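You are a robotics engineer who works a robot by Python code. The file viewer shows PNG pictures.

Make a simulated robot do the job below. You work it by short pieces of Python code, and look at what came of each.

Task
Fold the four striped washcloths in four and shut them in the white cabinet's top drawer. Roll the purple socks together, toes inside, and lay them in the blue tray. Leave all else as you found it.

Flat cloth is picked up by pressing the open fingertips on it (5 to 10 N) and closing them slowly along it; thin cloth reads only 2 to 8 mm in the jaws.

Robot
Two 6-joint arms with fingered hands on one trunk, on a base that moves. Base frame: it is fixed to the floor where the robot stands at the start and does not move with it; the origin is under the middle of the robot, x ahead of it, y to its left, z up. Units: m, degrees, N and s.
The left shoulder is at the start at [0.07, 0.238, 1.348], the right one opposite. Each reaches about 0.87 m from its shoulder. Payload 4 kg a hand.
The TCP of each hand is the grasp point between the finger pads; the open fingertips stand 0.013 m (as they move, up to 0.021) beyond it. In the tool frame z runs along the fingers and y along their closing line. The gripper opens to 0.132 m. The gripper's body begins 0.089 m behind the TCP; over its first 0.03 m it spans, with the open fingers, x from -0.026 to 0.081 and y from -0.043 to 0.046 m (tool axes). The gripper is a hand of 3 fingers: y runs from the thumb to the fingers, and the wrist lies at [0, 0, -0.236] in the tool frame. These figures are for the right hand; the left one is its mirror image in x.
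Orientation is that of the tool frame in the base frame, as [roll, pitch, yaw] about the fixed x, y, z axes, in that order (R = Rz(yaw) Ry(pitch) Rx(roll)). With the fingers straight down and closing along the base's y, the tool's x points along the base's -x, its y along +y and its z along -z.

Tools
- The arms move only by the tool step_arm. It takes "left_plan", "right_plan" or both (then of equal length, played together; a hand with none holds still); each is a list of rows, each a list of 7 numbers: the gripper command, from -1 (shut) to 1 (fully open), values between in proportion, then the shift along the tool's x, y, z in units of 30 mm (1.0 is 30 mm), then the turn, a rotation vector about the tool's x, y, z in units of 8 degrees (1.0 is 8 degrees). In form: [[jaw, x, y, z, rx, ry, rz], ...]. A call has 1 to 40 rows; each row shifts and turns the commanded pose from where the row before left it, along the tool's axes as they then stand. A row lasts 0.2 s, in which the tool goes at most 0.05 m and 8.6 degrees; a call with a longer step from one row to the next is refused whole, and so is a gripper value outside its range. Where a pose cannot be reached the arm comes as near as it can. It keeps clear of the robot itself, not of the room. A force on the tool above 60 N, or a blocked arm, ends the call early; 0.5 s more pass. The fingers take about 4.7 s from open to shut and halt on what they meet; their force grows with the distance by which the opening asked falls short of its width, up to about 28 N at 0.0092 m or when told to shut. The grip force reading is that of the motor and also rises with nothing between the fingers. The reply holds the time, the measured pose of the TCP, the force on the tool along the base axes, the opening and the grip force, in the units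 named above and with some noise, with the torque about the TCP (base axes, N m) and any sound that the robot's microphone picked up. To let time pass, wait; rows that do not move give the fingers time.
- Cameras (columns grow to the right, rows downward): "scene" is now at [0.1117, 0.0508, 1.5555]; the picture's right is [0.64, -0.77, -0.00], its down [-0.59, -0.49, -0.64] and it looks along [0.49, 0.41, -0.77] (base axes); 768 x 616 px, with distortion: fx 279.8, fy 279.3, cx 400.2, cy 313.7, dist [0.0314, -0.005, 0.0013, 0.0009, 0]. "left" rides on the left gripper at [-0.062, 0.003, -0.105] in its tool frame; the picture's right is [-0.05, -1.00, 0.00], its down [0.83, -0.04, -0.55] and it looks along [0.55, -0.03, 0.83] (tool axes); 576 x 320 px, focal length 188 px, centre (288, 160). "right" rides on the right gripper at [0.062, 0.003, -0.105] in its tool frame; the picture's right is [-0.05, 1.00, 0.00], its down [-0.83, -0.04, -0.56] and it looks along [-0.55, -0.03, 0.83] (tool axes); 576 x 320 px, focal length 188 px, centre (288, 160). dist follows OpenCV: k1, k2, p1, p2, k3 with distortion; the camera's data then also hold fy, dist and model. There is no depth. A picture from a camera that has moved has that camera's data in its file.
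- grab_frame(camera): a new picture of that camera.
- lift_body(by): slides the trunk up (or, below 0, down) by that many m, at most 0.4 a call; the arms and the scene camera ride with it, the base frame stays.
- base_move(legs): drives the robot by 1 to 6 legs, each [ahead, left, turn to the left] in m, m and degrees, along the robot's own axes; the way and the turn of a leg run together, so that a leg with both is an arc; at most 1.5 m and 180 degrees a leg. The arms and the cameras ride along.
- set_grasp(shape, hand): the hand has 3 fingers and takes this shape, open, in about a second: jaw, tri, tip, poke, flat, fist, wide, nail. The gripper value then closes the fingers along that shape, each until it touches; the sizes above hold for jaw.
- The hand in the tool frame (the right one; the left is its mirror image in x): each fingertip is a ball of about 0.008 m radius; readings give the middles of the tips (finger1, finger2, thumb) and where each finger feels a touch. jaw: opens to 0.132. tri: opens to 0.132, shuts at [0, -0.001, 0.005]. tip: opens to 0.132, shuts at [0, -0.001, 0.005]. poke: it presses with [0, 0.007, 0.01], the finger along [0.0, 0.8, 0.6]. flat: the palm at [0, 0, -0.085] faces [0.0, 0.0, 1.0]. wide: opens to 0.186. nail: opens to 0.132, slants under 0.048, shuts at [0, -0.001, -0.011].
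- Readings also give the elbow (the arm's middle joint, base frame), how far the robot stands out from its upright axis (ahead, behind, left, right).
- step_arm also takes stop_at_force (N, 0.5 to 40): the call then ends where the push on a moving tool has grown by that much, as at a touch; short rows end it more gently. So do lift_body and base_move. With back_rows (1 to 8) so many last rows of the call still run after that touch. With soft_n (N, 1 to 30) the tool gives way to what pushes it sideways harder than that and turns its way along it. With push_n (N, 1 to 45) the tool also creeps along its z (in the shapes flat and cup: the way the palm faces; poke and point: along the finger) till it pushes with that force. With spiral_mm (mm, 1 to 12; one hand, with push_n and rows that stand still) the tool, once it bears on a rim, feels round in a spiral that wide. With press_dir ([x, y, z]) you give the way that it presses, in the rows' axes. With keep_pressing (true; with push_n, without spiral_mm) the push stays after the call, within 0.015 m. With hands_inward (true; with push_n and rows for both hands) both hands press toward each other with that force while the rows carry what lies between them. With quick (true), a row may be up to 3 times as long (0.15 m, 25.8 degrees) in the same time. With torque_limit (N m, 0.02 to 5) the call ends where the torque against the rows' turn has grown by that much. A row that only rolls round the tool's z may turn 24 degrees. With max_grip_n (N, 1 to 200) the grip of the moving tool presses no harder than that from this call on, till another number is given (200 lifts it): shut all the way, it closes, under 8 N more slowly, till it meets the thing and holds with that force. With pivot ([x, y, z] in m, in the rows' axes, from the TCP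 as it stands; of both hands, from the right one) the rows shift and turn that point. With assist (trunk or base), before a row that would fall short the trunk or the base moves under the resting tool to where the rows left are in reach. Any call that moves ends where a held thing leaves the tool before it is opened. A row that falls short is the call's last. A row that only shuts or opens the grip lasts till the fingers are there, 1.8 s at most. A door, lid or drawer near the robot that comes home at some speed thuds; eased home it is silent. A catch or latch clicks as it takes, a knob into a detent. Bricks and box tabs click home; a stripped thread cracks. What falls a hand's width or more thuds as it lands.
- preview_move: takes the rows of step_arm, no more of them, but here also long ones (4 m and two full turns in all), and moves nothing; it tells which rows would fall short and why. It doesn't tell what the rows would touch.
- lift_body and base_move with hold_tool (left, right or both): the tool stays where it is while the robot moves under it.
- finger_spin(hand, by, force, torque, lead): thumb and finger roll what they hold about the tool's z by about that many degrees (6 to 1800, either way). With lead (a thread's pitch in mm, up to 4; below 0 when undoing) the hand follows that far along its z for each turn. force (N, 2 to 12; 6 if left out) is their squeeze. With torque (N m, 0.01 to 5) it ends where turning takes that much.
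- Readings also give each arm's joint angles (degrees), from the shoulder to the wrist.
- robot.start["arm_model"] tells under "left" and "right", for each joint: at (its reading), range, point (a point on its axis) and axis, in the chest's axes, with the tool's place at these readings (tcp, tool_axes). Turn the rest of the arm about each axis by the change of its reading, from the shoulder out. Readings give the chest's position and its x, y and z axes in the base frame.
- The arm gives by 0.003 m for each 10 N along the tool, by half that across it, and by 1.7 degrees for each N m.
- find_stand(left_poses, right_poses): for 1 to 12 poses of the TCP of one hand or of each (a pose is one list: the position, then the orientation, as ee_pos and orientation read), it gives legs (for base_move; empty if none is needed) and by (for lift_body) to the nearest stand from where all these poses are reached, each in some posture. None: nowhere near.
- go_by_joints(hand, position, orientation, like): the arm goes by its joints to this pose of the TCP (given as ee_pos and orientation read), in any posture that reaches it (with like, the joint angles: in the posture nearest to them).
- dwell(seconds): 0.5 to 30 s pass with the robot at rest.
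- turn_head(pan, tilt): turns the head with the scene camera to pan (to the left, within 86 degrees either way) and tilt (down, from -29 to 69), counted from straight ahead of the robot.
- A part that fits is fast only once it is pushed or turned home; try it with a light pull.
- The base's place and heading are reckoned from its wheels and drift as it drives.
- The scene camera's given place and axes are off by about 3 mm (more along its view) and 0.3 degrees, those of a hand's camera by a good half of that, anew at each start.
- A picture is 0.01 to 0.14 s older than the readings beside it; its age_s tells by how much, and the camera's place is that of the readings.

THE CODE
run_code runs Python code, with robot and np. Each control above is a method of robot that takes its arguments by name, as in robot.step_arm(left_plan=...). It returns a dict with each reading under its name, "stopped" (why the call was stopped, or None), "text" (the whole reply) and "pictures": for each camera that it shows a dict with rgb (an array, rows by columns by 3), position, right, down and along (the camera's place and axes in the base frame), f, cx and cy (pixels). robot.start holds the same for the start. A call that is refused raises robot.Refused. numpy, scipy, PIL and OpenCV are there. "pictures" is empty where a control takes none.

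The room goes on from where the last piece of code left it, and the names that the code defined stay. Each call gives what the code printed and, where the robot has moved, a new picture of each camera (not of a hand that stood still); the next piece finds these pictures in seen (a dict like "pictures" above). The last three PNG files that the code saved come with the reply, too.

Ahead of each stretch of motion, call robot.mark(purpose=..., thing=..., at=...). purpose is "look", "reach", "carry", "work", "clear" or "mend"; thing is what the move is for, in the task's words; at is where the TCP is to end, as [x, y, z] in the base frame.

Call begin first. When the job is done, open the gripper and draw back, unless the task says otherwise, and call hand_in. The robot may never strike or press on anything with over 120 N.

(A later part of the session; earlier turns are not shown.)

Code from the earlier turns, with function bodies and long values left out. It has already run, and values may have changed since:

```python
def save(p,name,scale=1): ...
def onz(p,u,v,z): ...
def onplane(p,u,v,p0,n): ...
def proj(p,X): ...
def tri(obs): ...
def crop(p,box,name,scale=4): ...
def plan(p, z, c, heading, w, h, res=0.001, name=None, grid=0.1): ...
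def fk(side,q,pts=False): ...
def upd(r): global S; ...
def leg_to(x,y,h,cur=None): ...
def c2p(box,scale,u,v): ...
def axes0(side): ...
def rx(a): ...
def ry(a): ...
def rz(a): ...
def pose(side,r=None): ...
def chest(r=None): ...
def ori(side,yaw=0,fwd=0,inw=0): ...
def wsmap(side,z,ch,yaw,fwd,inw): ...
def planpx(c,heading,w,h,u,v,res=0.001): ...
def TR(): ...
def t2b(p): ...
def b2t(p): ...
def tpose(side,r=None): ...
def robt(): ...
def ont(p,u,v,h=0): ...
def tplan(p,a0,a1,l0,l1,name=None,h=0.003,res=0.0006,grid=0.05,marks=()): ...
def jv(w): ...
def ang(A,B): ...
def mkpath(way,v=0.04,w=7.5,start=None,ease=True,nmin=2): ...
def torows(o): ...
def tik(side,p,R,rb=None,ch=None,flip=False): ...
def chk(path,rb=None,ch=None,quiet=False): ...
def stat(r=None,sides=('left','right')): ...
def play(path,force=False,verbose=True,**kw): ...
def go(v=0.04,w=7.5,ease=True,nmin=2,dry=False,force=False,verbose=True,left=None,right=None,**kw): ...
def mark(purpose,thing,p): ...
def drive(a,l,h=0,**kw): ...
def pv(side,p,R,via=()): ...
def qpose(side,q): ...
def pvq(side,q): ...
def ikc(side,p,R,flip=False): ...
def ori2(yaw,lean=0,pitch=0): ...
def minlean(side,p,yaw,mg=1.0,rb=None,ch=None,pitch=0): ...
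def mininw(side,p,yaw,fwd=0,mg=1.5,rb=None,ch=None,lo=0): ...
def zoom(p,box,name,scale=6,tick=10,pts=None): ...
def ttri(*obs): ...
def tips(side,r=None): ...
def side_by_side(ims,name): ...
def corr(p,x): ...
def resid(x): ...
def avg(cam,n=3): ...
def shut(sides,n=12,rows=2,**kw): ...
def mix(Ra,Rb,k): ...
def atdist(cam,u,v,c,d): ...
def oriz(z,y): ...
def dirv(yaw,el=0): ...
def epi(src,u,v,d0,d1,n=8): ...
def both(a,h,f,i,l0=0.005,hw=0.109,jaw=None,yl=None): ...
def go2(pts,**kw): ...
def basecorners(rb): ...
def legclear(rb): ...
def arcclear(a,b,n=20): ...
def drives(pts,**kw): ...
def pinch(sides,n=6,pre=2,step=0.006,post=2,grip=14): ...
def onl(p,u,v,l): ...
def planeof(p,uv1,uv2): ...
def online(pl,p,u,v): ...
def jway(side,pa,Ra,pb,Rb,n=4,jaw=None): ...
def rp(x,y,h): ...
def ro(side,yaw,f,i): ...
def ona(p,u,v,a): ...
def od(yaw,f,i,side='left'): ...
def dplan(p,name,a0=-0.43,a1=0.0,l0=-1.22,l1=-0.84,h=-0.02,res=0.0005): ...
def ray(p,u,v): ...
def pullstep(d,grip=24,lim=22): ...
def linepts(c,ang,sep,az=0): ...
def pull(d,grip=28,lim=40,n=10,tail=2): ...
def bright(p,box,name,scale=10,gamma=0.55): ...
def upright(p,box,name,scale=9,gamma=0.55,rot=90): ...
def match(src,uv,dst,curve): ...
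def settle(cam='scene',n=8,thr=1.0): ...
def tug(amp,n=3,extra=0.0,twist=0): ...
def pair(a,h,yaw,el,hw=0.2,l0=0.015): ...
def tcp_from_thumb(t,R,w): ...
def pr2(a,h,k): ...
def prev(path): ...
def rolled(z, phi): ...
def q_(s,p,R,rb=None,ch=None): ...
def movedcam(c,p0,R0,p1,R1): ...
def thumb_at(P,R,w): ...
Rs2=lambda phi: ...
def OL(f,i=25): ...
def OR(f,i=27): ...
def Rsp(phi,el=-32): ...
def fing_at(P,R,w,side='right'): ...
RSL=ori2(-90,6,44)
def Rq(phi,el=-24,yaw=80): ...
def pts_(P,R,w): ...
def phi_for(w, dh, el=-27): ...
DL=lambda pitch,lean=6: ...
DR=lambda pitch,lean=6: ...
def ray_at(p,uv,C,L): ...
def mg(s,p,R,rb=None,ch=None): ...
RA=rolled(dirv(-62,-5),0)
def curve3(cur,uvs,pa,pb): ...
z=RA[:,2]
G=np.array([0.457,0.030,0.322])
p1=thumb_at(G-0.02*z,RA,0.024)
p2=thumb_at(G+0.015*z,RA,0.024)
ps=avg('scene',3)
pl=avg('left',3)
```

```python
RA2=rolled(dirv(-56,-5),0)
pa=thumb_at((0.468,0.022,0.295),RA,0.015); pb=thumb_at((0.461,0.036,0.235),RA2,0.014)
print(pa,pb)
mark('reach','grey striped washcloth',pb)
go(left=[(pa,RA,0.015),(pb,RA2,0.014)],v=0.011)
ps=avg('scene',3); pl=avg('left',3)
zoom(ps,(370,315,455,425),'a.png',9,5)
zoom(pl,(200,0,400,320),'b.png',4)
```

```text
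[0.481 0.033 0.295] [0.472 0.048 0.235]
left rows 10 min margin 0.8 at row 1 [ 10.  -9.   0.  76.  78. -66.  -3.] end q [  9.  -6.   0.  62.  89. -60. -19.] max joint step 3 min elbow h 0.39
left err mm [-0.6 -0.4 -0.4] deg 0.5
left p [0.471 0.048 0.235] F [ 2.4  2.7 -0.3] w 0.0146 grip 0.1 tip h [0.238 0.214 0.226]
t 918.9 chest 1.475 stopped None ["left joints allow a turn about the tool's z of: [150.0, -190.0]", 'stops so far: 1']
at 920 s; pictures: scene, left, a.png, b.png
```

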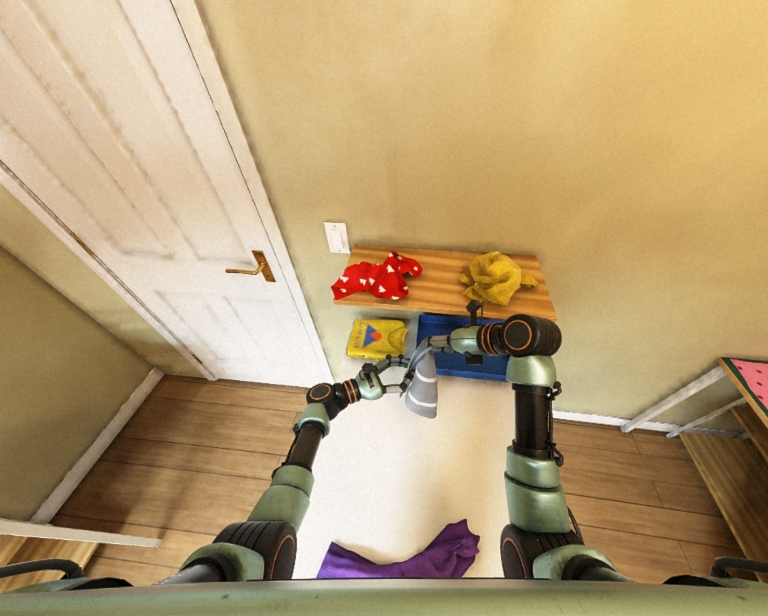

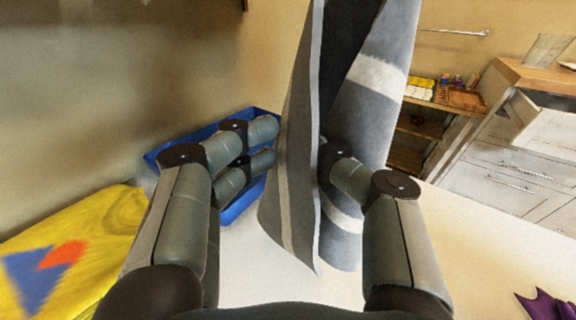

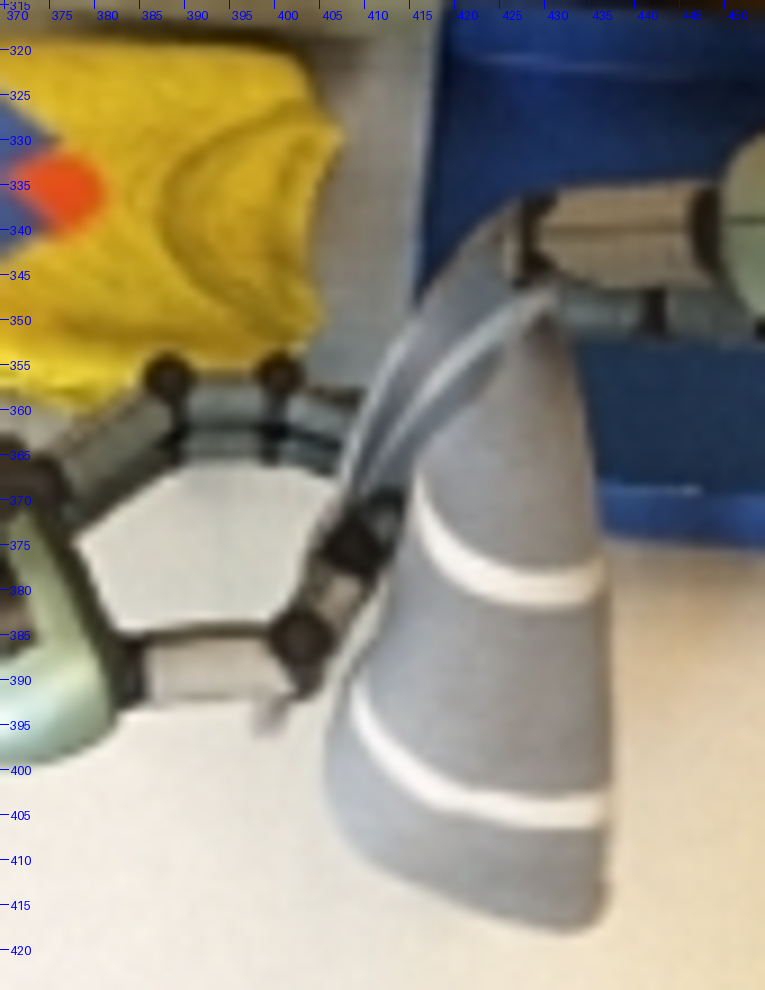

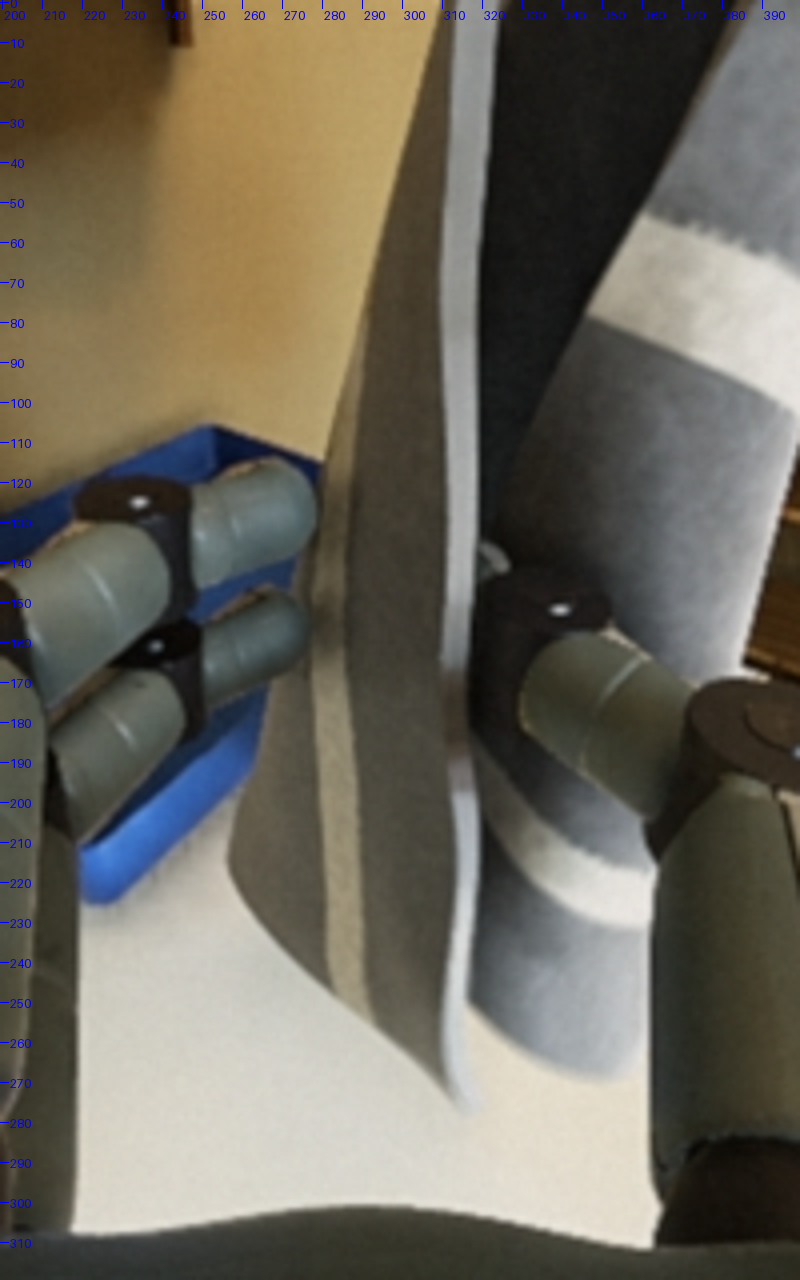

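```python
A,e=ttri((ps,399,396),(pl,316.5,277)); print(A,e)
print(ttri((ps,407,368),(pl,314.5,110)))
print(tips('left'))
RA3=rolled(dirv(-54,-8),0)
T=np.array([A[0]+0.026,A[1]-0.017,A[2]+0.019])
pc=thumb_at(T,RA3,0.013); print(T,pc)
mark('reach','grey striped washcloth',pc)
go(left=[(pc,RA3,0.013)],v=0.011)
ps=avg('scene',3); pl=avg('left',3)
zoom(ps,(370,325,455,435),'a.png',9,5)
zoom(pl,(200,0,400,320),'b.png',4)
```

```text
[0.427 0.07  0.152] [0.3 1.3]
(array([0.454, 0.052, 0.267]), array([0.7, 3.9]))
[[0.487 0.051 0.246]
 [0.486 0.053 0.222]
 [0.461 0.036 0.234]]
[0.453 0.053 0.171] [0.463 0.065 0.171]
left rows 9 min margin 3.2 at row 1 [  9.  -6.   0.  61.  89. -60. -20.] end q [ 12.  -4.   0.  46.  96. -58. -32.] max joint step 2 min elbow h 0.39
left err mm [0.1 0.4 0.2] deg 0.4
left p [0.463 0.066 0.171] F [ 1.6  2.4 -0.2] w 0.0146 grip 0.0 tip h [0.174 0.151 0.163]
t 922.3 chest 1.475 stopped None ["left joints allow a turn about the tool's z of: [140.0, -200.0]", 'stops so far: 1']
at 922 s; pictures: scene, left, a.png, b.png
```

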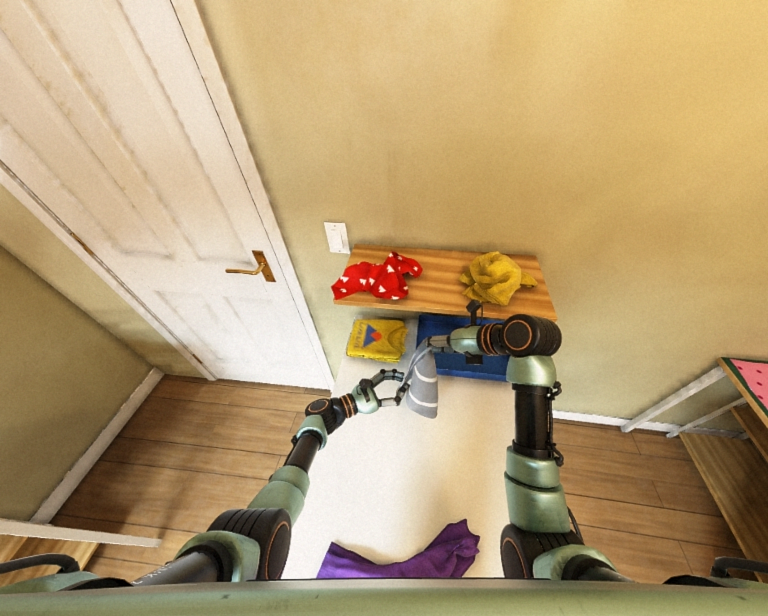

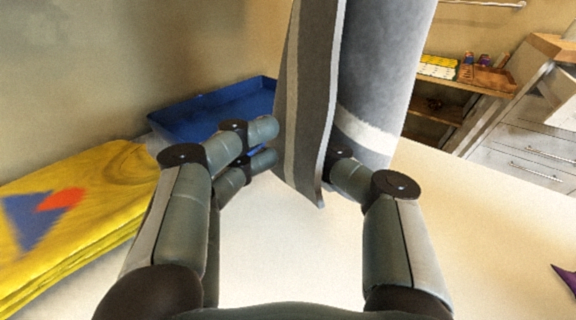

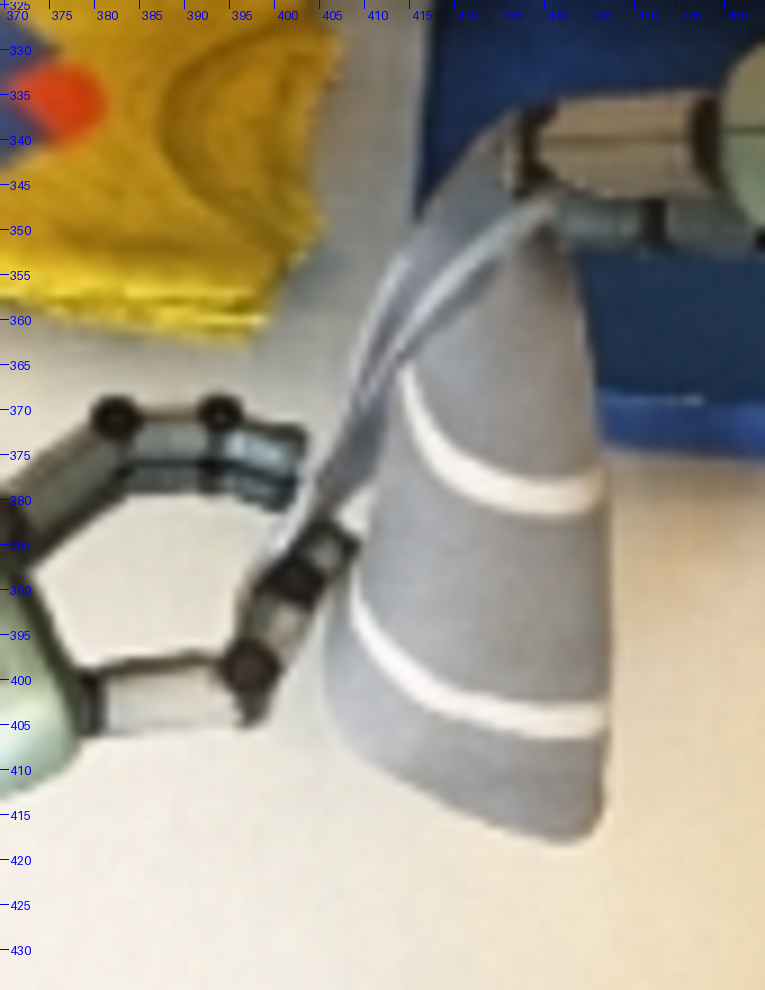

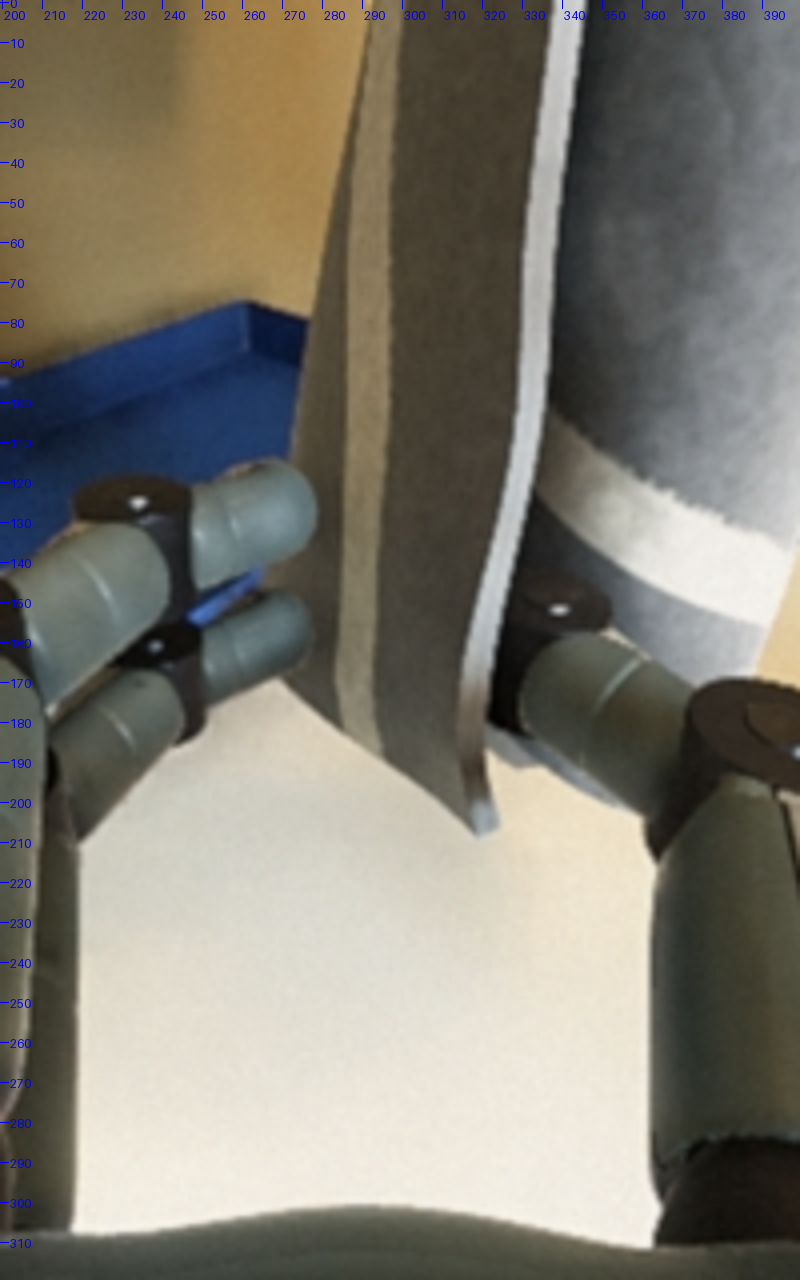

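```python
p,R=tpose('left')
pd=p-0.005*R[:,2]-0.006*R[:,1]+np.array([0,0,-0.001])
mark('work','grey striped washcloth',pd)
go(left=[(pd,R,0.0146)],v=0.006,ease=False,verbose=False)
shut(['left'],13)
ps=avg('scene',3); pl=avg('left',3)
zoom(ps,(370,325,455,435),'a.png',9,5)
zoom(pl,(200,0,400,260),'b.png',4)
```

```text
left p [0.455 0.066 0.172] F [2.4 2.7 0.1] w 0.0 grip 12.3 tip h [0.174 0.151 0.164]
t 925.1 chest 1.475 stopped None ['left_mean force: [-2.81, 1.96, -0.09]', 'right_mean force: [-0.29, -0.42, -0.45]', "left joints allow a turn about the tool's z of: [140.0, -200.0]", 'stops so far: 1']
at 926 s; pictures: scene, left, a.png, b.png
```

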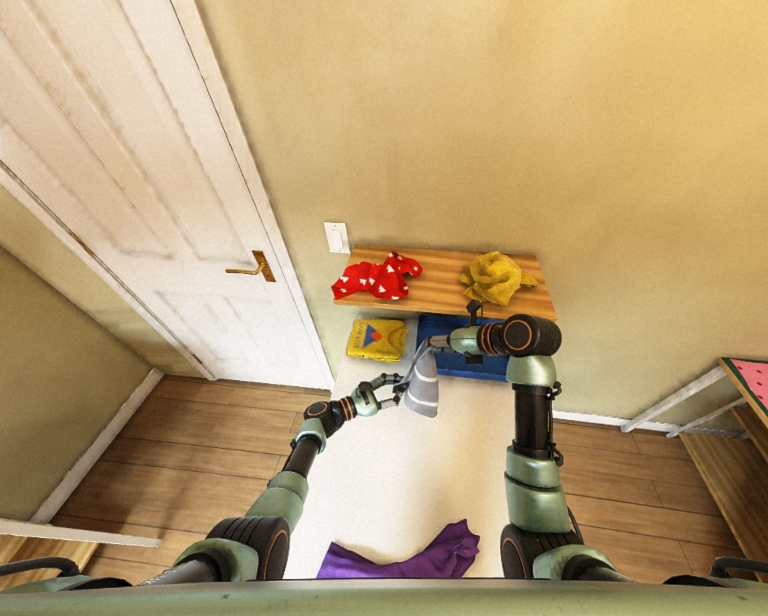

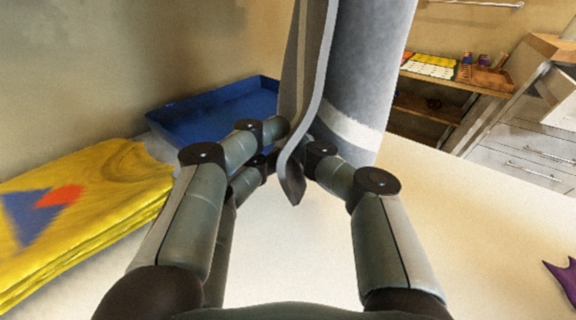

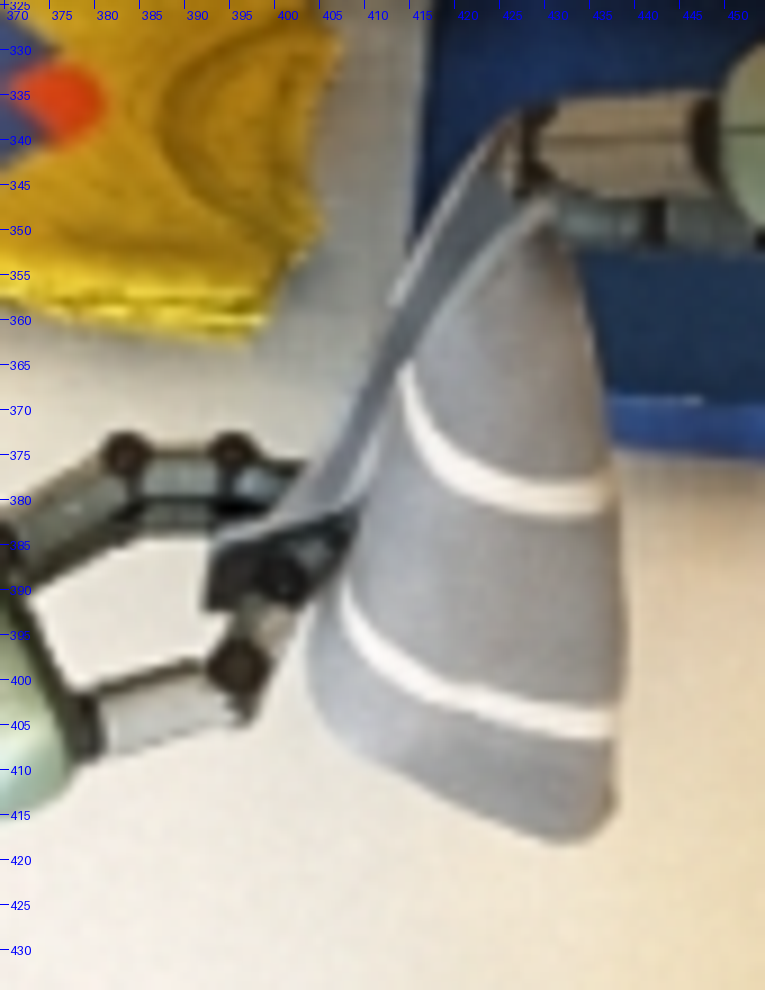

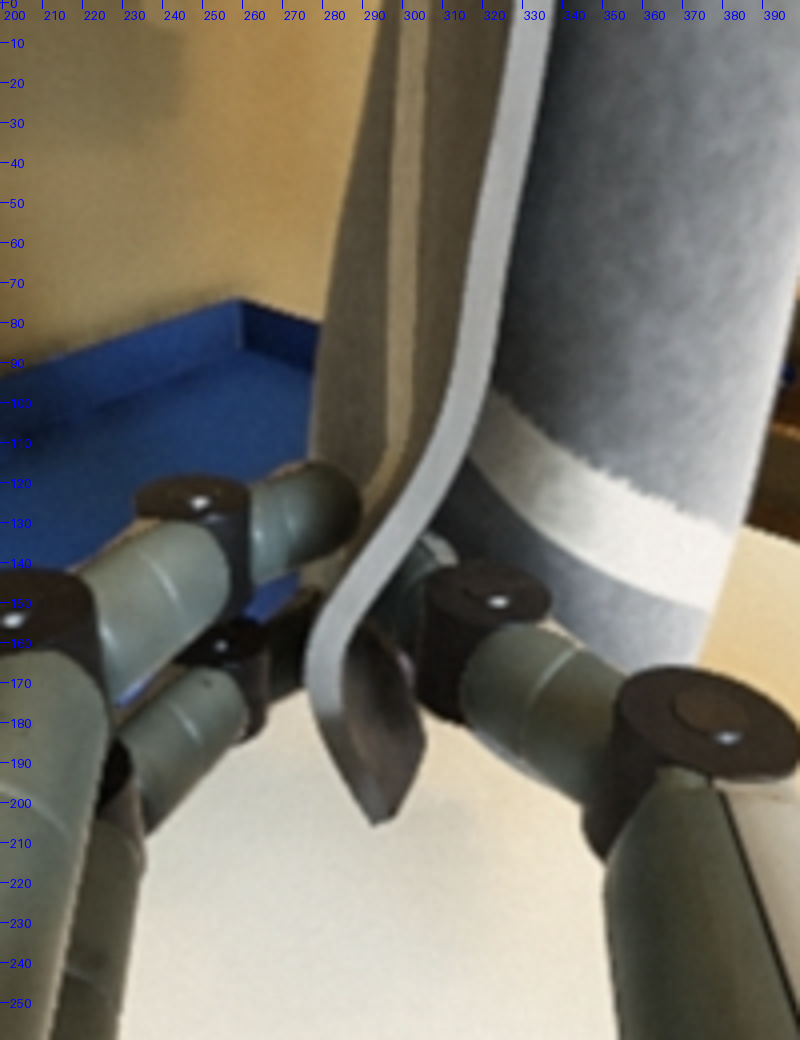

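```python
pL,RL0=tpose('left'); pR,RR0=tpose('right')
Cz=rz(np.radians(6.9))
RLf=Cz@ori('left',0,12,14); RRf=Cz@ori('right',0,12,46)
Lf=np.array([0.335,0.250,0.315]); Rf=np.array([0.360,0.042,0.315])
Lm=np.array([0.415,0.165,0.235]); Rm=np.array([0.425,0.005,0.362])
print(np.linalg.norm(Lm-Rm),np.linalg.norm(Lf-Rf))
path=go(left=[(Lm,mix(RL0,RLf,0.45),None),(Lf,RLf,None)],right=[(Rm,mix(RR0,RRf,0.5),None),(Rf,RRf,None)],v=0.018,w=6,dry=True)
print([round(np.linalg.norm(a[0]-b[0]),3) for a,b in zip(path['left'],path['right'])])
print(prev(path)[:600])
```

```text
0.20452139252410736 0.20949701668520246
left rows 17 min margin 2.5 at row 17 [   2.    3.    0.  124.   19. -112.    8.] end q [   2.    3.    0.  124.   19. -112.    8.] max joint step 8 min elbow h 0.38
right rows 17 min margin -3.4 at row 17 [  -1.  -13.    0.  113.   34. -101.    4.] end q [  -1.  -13.    0.  113.   34. -101.    4.] max joint step 6 min elbow h 0.38
[np.float64(0.216), np.float64(0.215), np.float64(0.213), np.float64(0.211), np.float64(0.209), np.float64(0.207), np.float64(0.206), np.float64(0.205), np.float64(0.205), np.float64(0.204), np.float64(0.204), np.float64(0.204), np.float64(0.204), np.float64(0.204), np.float64(0.205), np.float64(0.207), np.float64(0.208), np.float64(0.209)]
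right hand would fall short: row 15, 16, 17 (row 15: the arm would meet the robot's body; short by 0.005 m and 2.0 degrees; no clear posture reaches the last pose from here; it does with the base 0.071 m ahead and 0.071 to the left; it does with the tool turned by [-9.0, 7.0, 10.0] degrees about the base axes; with assist the robot looks for a place from which the rows are in reach)
left fingertips at the last pose, as now bent (base frame): [[-0.828, 0.99, 1.091], [-0.85, 0.984, 1.086], [-0.836, 0.973, 1.087]]
right fingertips at the last pose, as now bent (base frame): [[-0.649, 1.025, 1.099
at 926 s; pictures: scene
```

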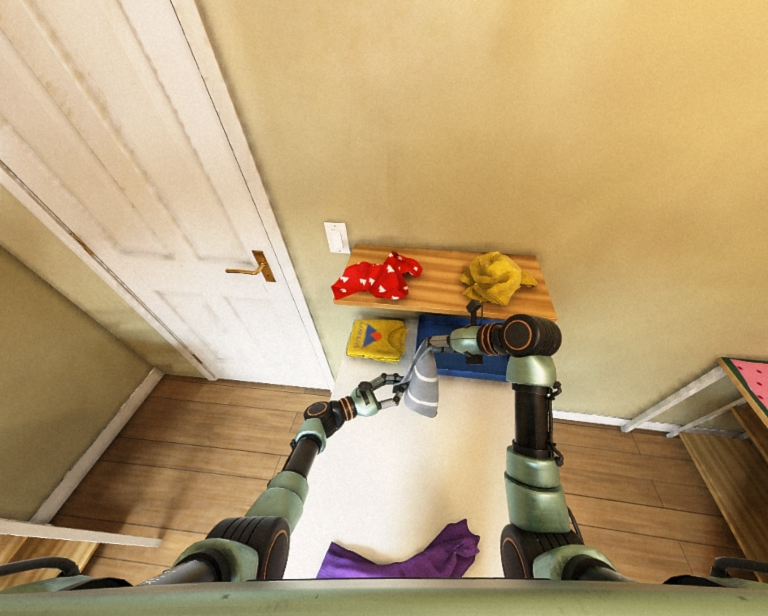

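```python
RLf=Cz@ori('left',0,14,16); RRf=Cz@ori('right',0,14,46)
Lf=np.array([0.345,0.221,0.305]); Rf=np.array([0.370,0.013,0.305])
Lm=np.array([0.415,0.150,0.232]); Rm=np.array([0.428,-0.010,0.358])
mark('work','grey striped washcloth',Lf)
go(left=[(Lm,mix(RL0,RLf,0.45),None),(Lf,RLf,None)],right=[(Rm,mix(RR0,RRf,0.5),None),(Rf,RRf,None)],v=0.018,w=6)
settle('scene',4); ps=avg('scene',3)
zoom(ps,(290,320,480,500),'a.png',6)
```

```text
left rows 16 min margin 5.3 at row 16 [   0.   -4.    0.  123.   13. -109.    3.] end q [   0.   -4.    0.  123.   13. -109.    3.] max joint step 7 min elbow h 0.38
right rows 16 min margin 3.2 at row 1 [  8.  -6.   0. 116.  30. -93.  89.] end q [ -1.  -5.   0. 112.  42. -96.   4.] max joint step 7 min elbow h 0.38
left err mm [0.3 0.3 0.4] deg 0.4
right err mm [0.1 0.8 0.7] deg 0.6
left p [0.345 0.221 0.305] F [1.  0.9 0.2] w 0.0 grip 12.7 tip h [0.296 0.289 0.29 ]
right p [0.37  0.014 0.306] F [-0.   0.7 -0.1] w 0.0 grip 13.8 tip h [0.303 0.287 0.293]
t 929.8 chest 1.475 stopped None ["left joints allow a turn about the tool's z of: [170.0, -170.0]", "right joints allow a turn about the tool's z of: [160.0, -170.0]", 'stops so far: 1']
diff 0;
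at 931 s; pictures: scene, right, left, a.png
```

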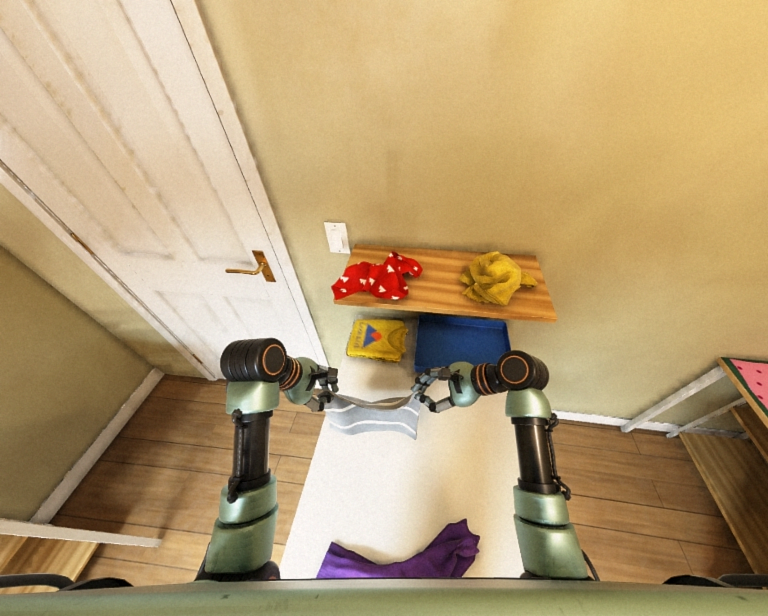

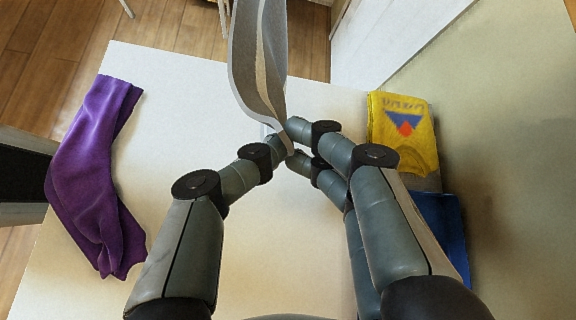

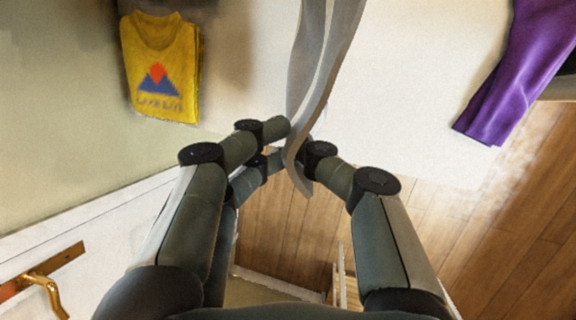

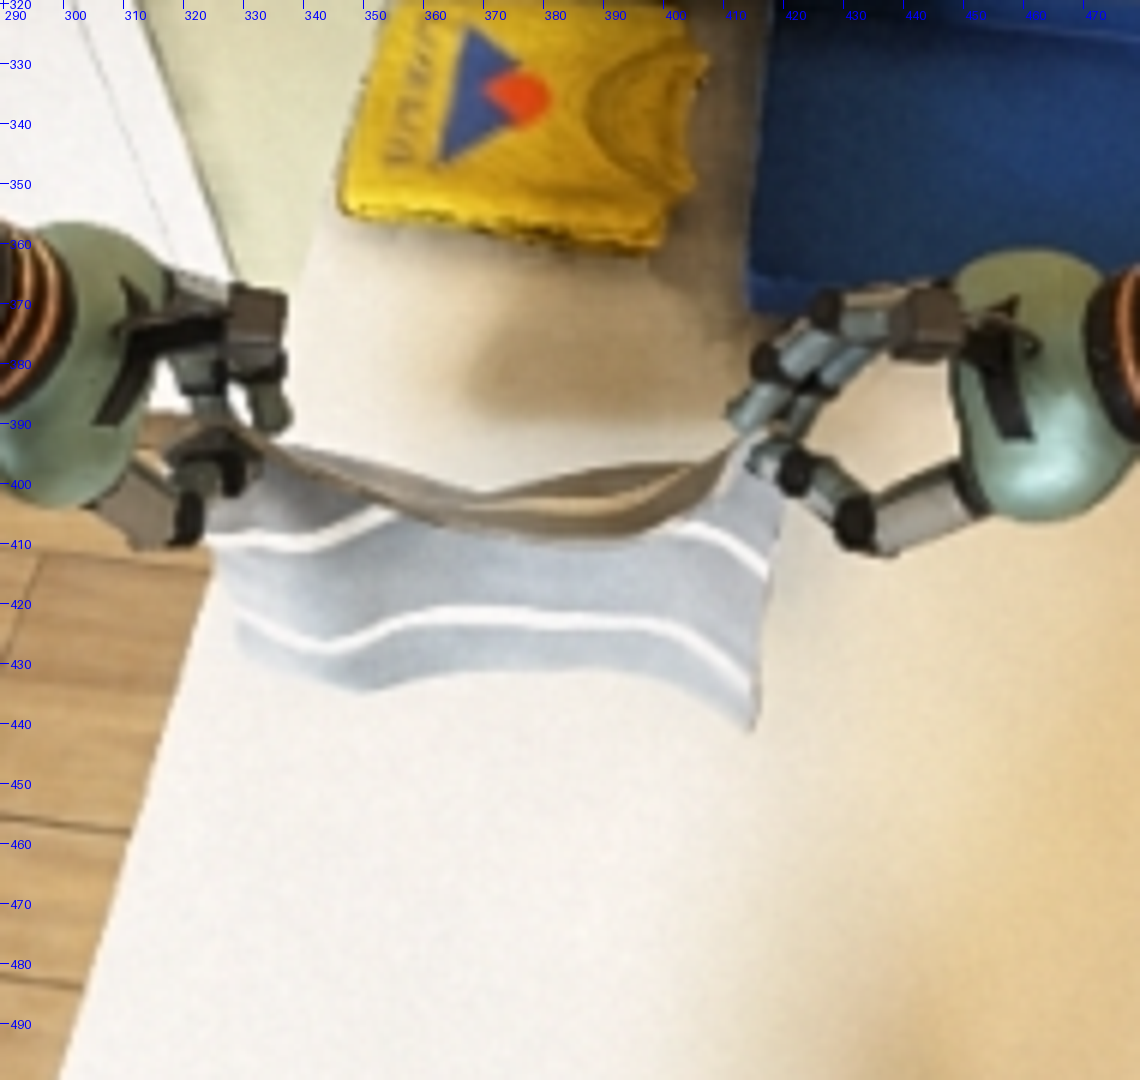

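```python
print('bottom corners',ont(ps,415,441,0.055).round(3),ont(ps,329,428,0.07).round(3),'mid',ont(ps,378,431,0.055).round(3))
LL,LR=0.316,0.098
def laypts(a0,edge):
    return [(a0,0.28,14),(a0+0.05,0.245,16),(a0+0.18,0.125,28),(edge+0.095,0.098,28),(edge+0.05,0.062,28),(edge+0.03,0.035,28)]
for rb in [(-0.275,0.145,0),(-0.275,0.16,0)]:
  for ch in [1.32,1.35,1.38,1.41]:
    print(rb,ch,[(mg('left',(a-0.008,LL,h-0.008),ori('left',0,f,16),rb,ch),mg('right',(a,LR,h),ori('right',0,f,44),rb,ch)) for a,h,f in laypts(0.135,0.165)], 'scoop',mg('left',(0.22,0.31,-0.0),RSL,rb,ch),mg('left',(0.22,0.33,0.29),ori2(-90,6,30),rb,ch))
```

```text
bottom corners [0.342 0.013 0.055] [0.343 0.266 0.07 ] mid [0.357 0.124 0.055]
(-0.275, 0.145, 0) 1.32 [(-18, -4), (-7, 1), (9, 6), (9, 5), (9, 4), (9, 4)] scoop 21 -6
(-0.275, 0.145, 0) 1.35 [(-12, -2), (-1, 1), (9, 6), (9, 5), (9, 5), (9, 5)] scoop 20 -3
(-0.275, 0.145, 0) 1.38 [(-6, -1), (4, 2), (9, 6), (9, 5), (9, 5), (9, 5)] scoop 20 1
(-0.275, 0.145, 0) 1.41 [(0, 0), (9, 3), (9, 7), (9, 6), (9, 6), (9, 6)] scoop 14 4
(-0.275, 0.16, 0) 1.32 [(-20, -2), (-8, 5), (7, 8), (6, 7), (6, 7), (6, 7)] scoop 19 -7
(-0.275, 0.16, 0) 1.35 [(-14, 3), (-2, 6), (7, 8), (6, 7), (6, 7), (6, 7)] scoop 18 -4
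(-0.275, 0.16, 0) 1.38 [(-7, 4), (4, 6), (7, 8), (7, 7), (7, 7), (7, 7)] scoop 18 -1
(-0.275, 0.16, 0) 1.41 [(-1, 5), (5, 6), (7, 9), (7, 8), (7, 8), (7, 8)] scoop 16 3
at 931 s; pictures: none, as the robot has not moved
```

```python
rb=(-0.275,0.155,0)
for ch in [1.42,1.445]:
    print(rb,ch,[(mg('left',(a-0.008,LL,h-0.008),ori('left',0,f,16),rb,ch),mg('right',(a,LR,h),ori('right',0,f,44),rb,ch)) for a,h,f in laypts(0.16,0.19)])
cur=tuple(robt()); mid=(-0.27,0.0,2.0)
print(arcclear(cur,mid),arcclear(mid,rb))
```

```text
(-0.275, 0.155, 0) 1.42 [(2, 4), (7, 5), (8, 10), (8, 7), (8, 7), (8, 7)]
(-0.275, 0.155, 0) 1.445 [(6, 4), (7, 6), (8, 11), (8, 8), (8, 7), (8, 7)]
0.024 0.04
at 931 s; pictures: none, as the robot has not moved
```

```python
mark('carry','grey striped washcloth',(0.16,0.316,0.275))
drives([(-0.245,-0.005,4.0),rb])
r=upd(robot.lift_body(by=-0.025)); stat(r,('left','right'))
robot.turn_head(pan=0,tilt=55)
settle('scene',4); ps=avg('scene',3)
zoom(ps,(280,290,480,480),'a.png',6)
```

```text
robot at [-0.266  0.154  0.   ] None
left p [0.166 0.314 0.281] F [1.  0.9 0.2] w 0.0 grip 13.1 tip h [0.272 0.265 0.266]
right p [0.165 0.106 0.281] F [ 0.1  0.6 -0.3] w 0.0 grip 13.7 tip h [0.279 0.262 0.269]
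t 935.1 chest 1.450 stopped None ['stops so far: 1']
diff 105; diff 77; diff 30; diff 32;
at 939 s; pictures: scene, right, left, a.png
```

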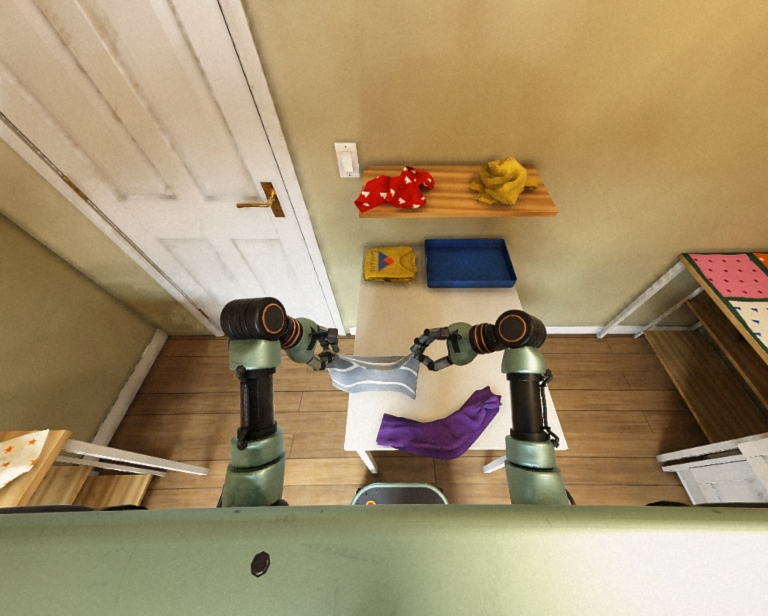

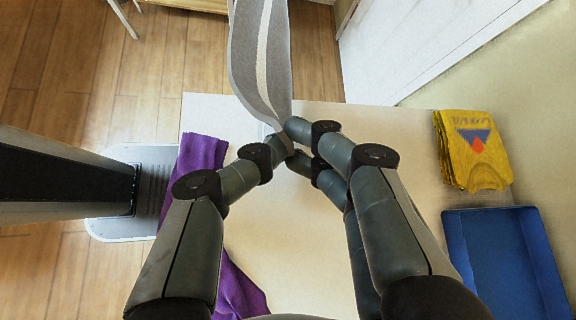

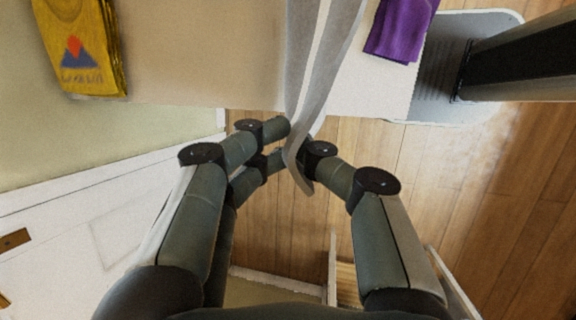

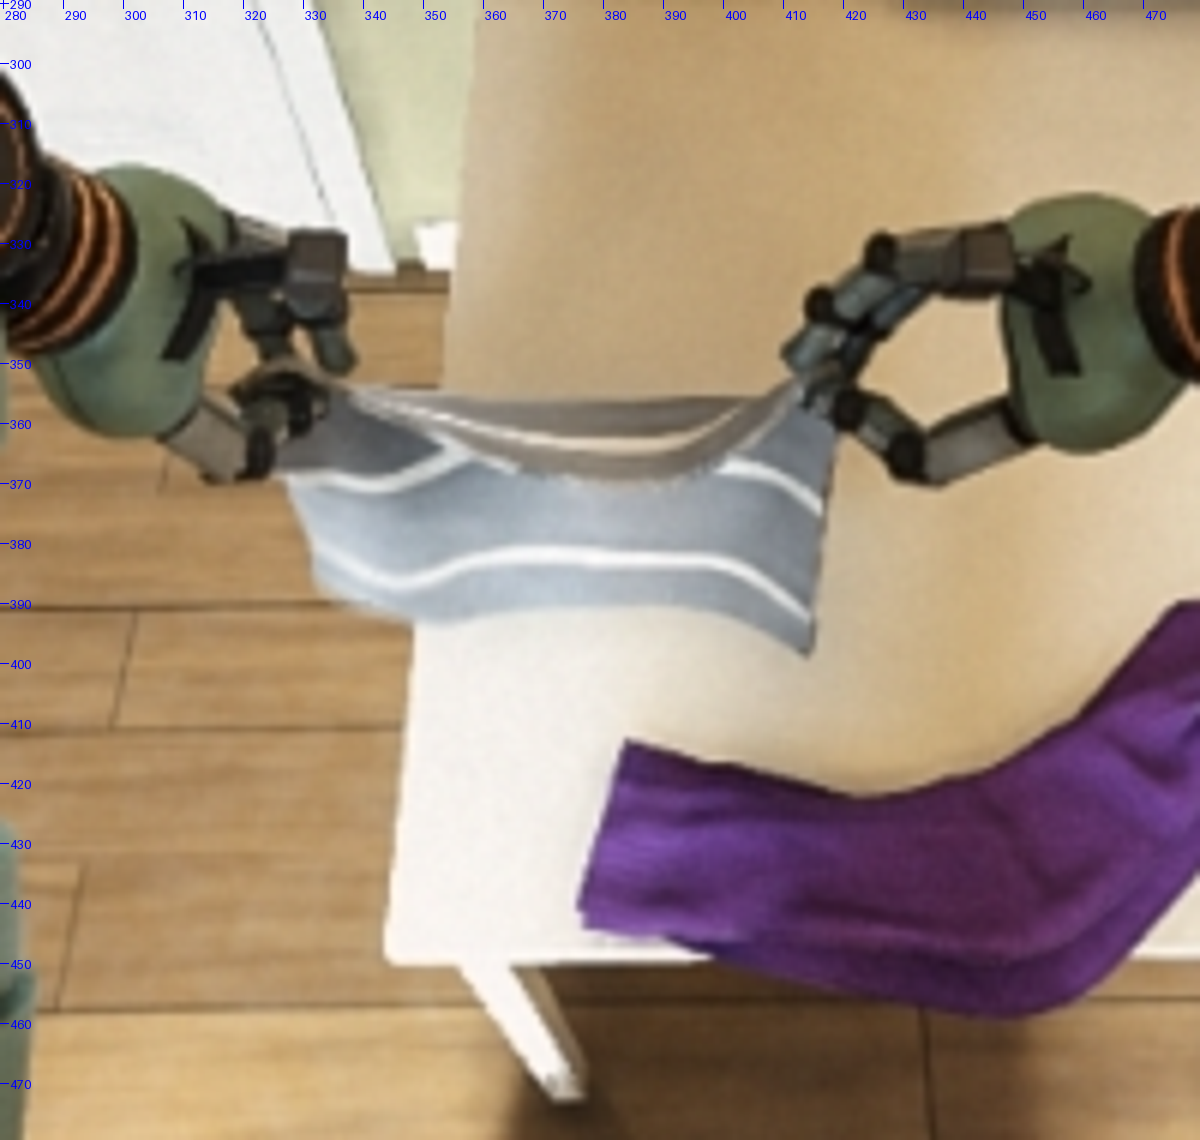

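```python
upd(robot.dwell(seconds=0.5))
print(ont(ps,331,387,0.045).round(3),ont(ps,414.5,399,0.03).round(3),'table edge',ont(ps,348,400,0).round(3),ont(ps,344,445,0).round(3))
LL,LR=0.315,0.099
mark('work','grey striped washcloth',(0.34,LL,0.112))
go(left=[((0.175,LL,0.259),ori('left',0,15,16),None),((0.22,LL,0.226),ori('left',0,17,16),None),((0.338,LL,0.112),ori('left',0,28,16),None)],
   right=[((0.175,LR,0.274),ori('right',0,15,45),None),((0.22,LR,0.241),ori('right',0,17,45),None),((0.343,LR,0.125),ori('right',0,28,42),None)],v=[0.008,0.018,0.018])
ps=avg('scene',4)
tplan(ps,0.05,0.45,0.0,0.42,'a.png',0.003)
```

```text
[0.169 0.36  0.045] [0.136 0.106 0.03 ] table edge [0.143 0.312 0.   ] [0.015 0.31  0.   ]
left rows 18 min margin 6.2 at row 1 [  -0.   -3.    0.  123.   14. -109.    4.] end q [ 16.  -1.   0.  68.  18. -58. -10.] max joint step 5 min elbow h 0.35
right rows 18 min margin 4.0 at row 1 [ -2.  -5.   0. 113.  41. -96.   4.] end q [ 25.  -3.   0.  48.  49. -57. -32.] max joint step 6 min elbow h 0.35
left err mm [-0.5  0.5  0.1] deg 0.2
right err mm [-0.5  0.3  0.3] deg 0.2
left p [0.338 0.316 0.112] F [0.4 0.9 0.8] w 0.0 grip 13.5 tip h [0.105 0.098 0.097]
right p [0.342 0.099 0.125] F [-0.4  0.5 -0.2] w 0.0 grip 14.0 tip h [0.123 0.109 0.111]
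t 943.8 chest 1.450 stopped None ["left joints allow a turn about the tool's z of: [160.0, -180.0]", "right joints allow a turn about the tool's z of: [200.0, -140.0]", 'stops so far: 1']
at 944 s; pictures: scene, right, left, a.png
```

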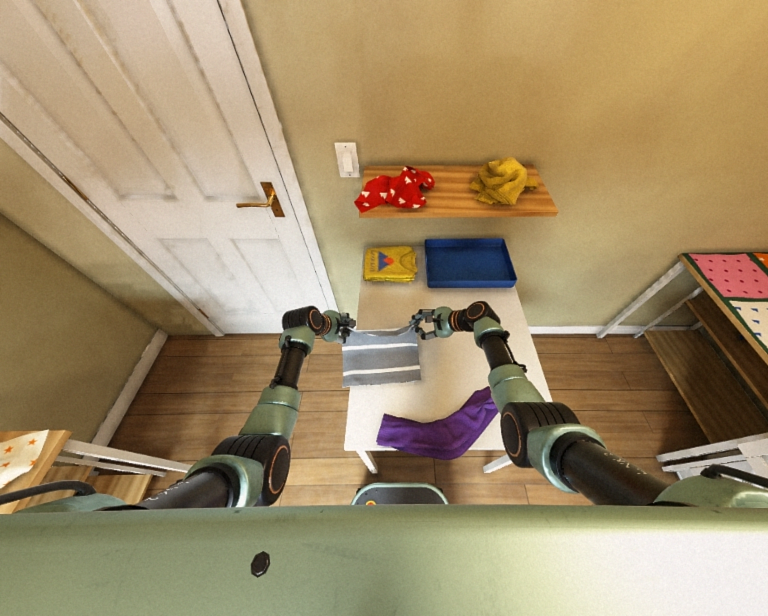

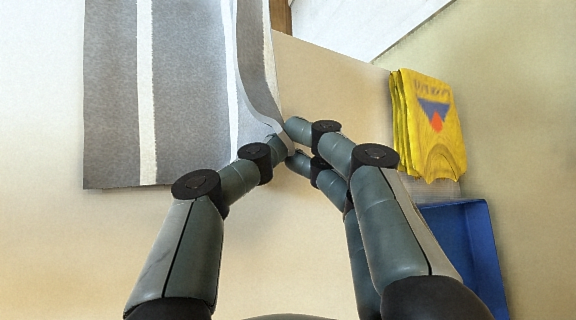

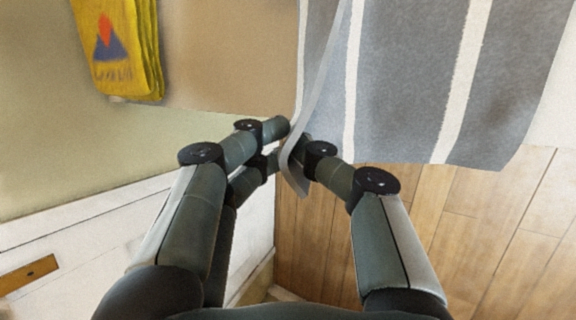

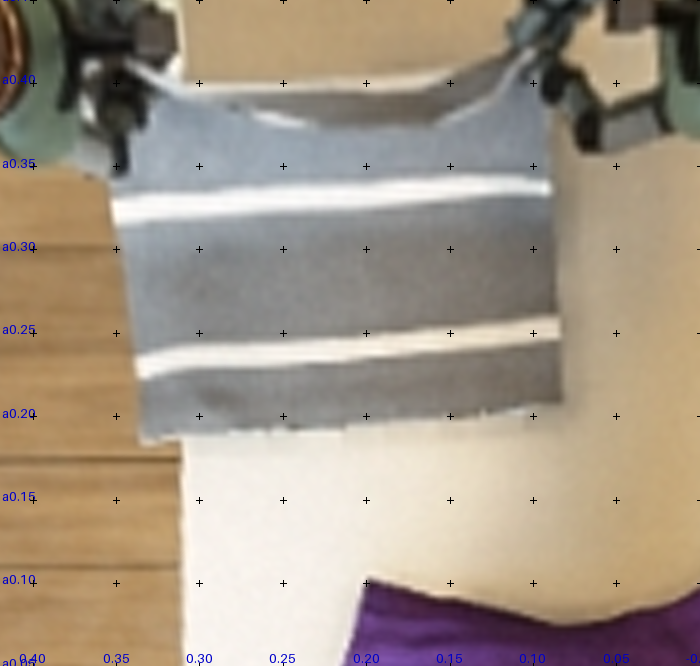

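```python
pr=avg('right',2); pl=avg('left',2)
print(ont(pr,83,189,0.003).round(3),ont(pl,499,171,0.002).round(3))
Y=5
mark('work','grey striped washcloth',(0.221,0.312,0.034))
go(left=[((0.287,0.315,0.092),ori('left',Y*0.5,30,16),None),((0.246,0.313,0.061),ori('left',Y,32,16),None),((0.221,0.312,0.034),ori('left',Y,34,16),None)],
   right=[((0.302,0.099,0.102),ori('right',Y*0.5,30,40),None),((0.256,0.096,0.064),ori('right',Y,32,38),None),((0.228,0.094,0.032),ori('right',Y,34,36),None)],v=0.014)
ps=avg('scene',4)
tplan(ps,0.05,0.45,0.0,0.42,'a.png',0.003)
```

```text
[0.2   0.082 0.003] [0.192 0.333 0.002]
left rows 14 min margin 7.6 at row 14 [ -5.  -2.   0.  76.  23. -40. -14.] end q [ -5.  -2.   0.  76.  23. -40. -14.] max joint step 3 min elbow h 0.35
right rows 14 min margin 4.6 at row 14 [  3.  -5.   0.  60.  50. -44. -49.] end q [  3.  -5.   0.  60.  50. -44. -49.] max joint step 3 min elbow h 0.36
left err mm [ 0.5 -0.3 -0.7] deg 0.2
right err mm [-0.  -0.2 -0.4] deg 0.2
left p [0.221 0.312 0.033] F [0.4 0.4 1. ] w 0.0 grip 13.7 tip h [0.027 0.019 0.017]
right p [0.228 0.094 0.032] F [-0.1  0.5 -0.2] w 0.0 grip 14.0 tip h [0.028 0.017 0.016]
t 947.3 chest 1.450 stopped None ["left joints allow a turn about the tool's z of: [150.0, -180.0]", "right joints allow a turn about the tool's z of: [220.0, -120.0]", 'stops so far: 1']
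at 947 s; pictures: scene, right, left, a.png
```

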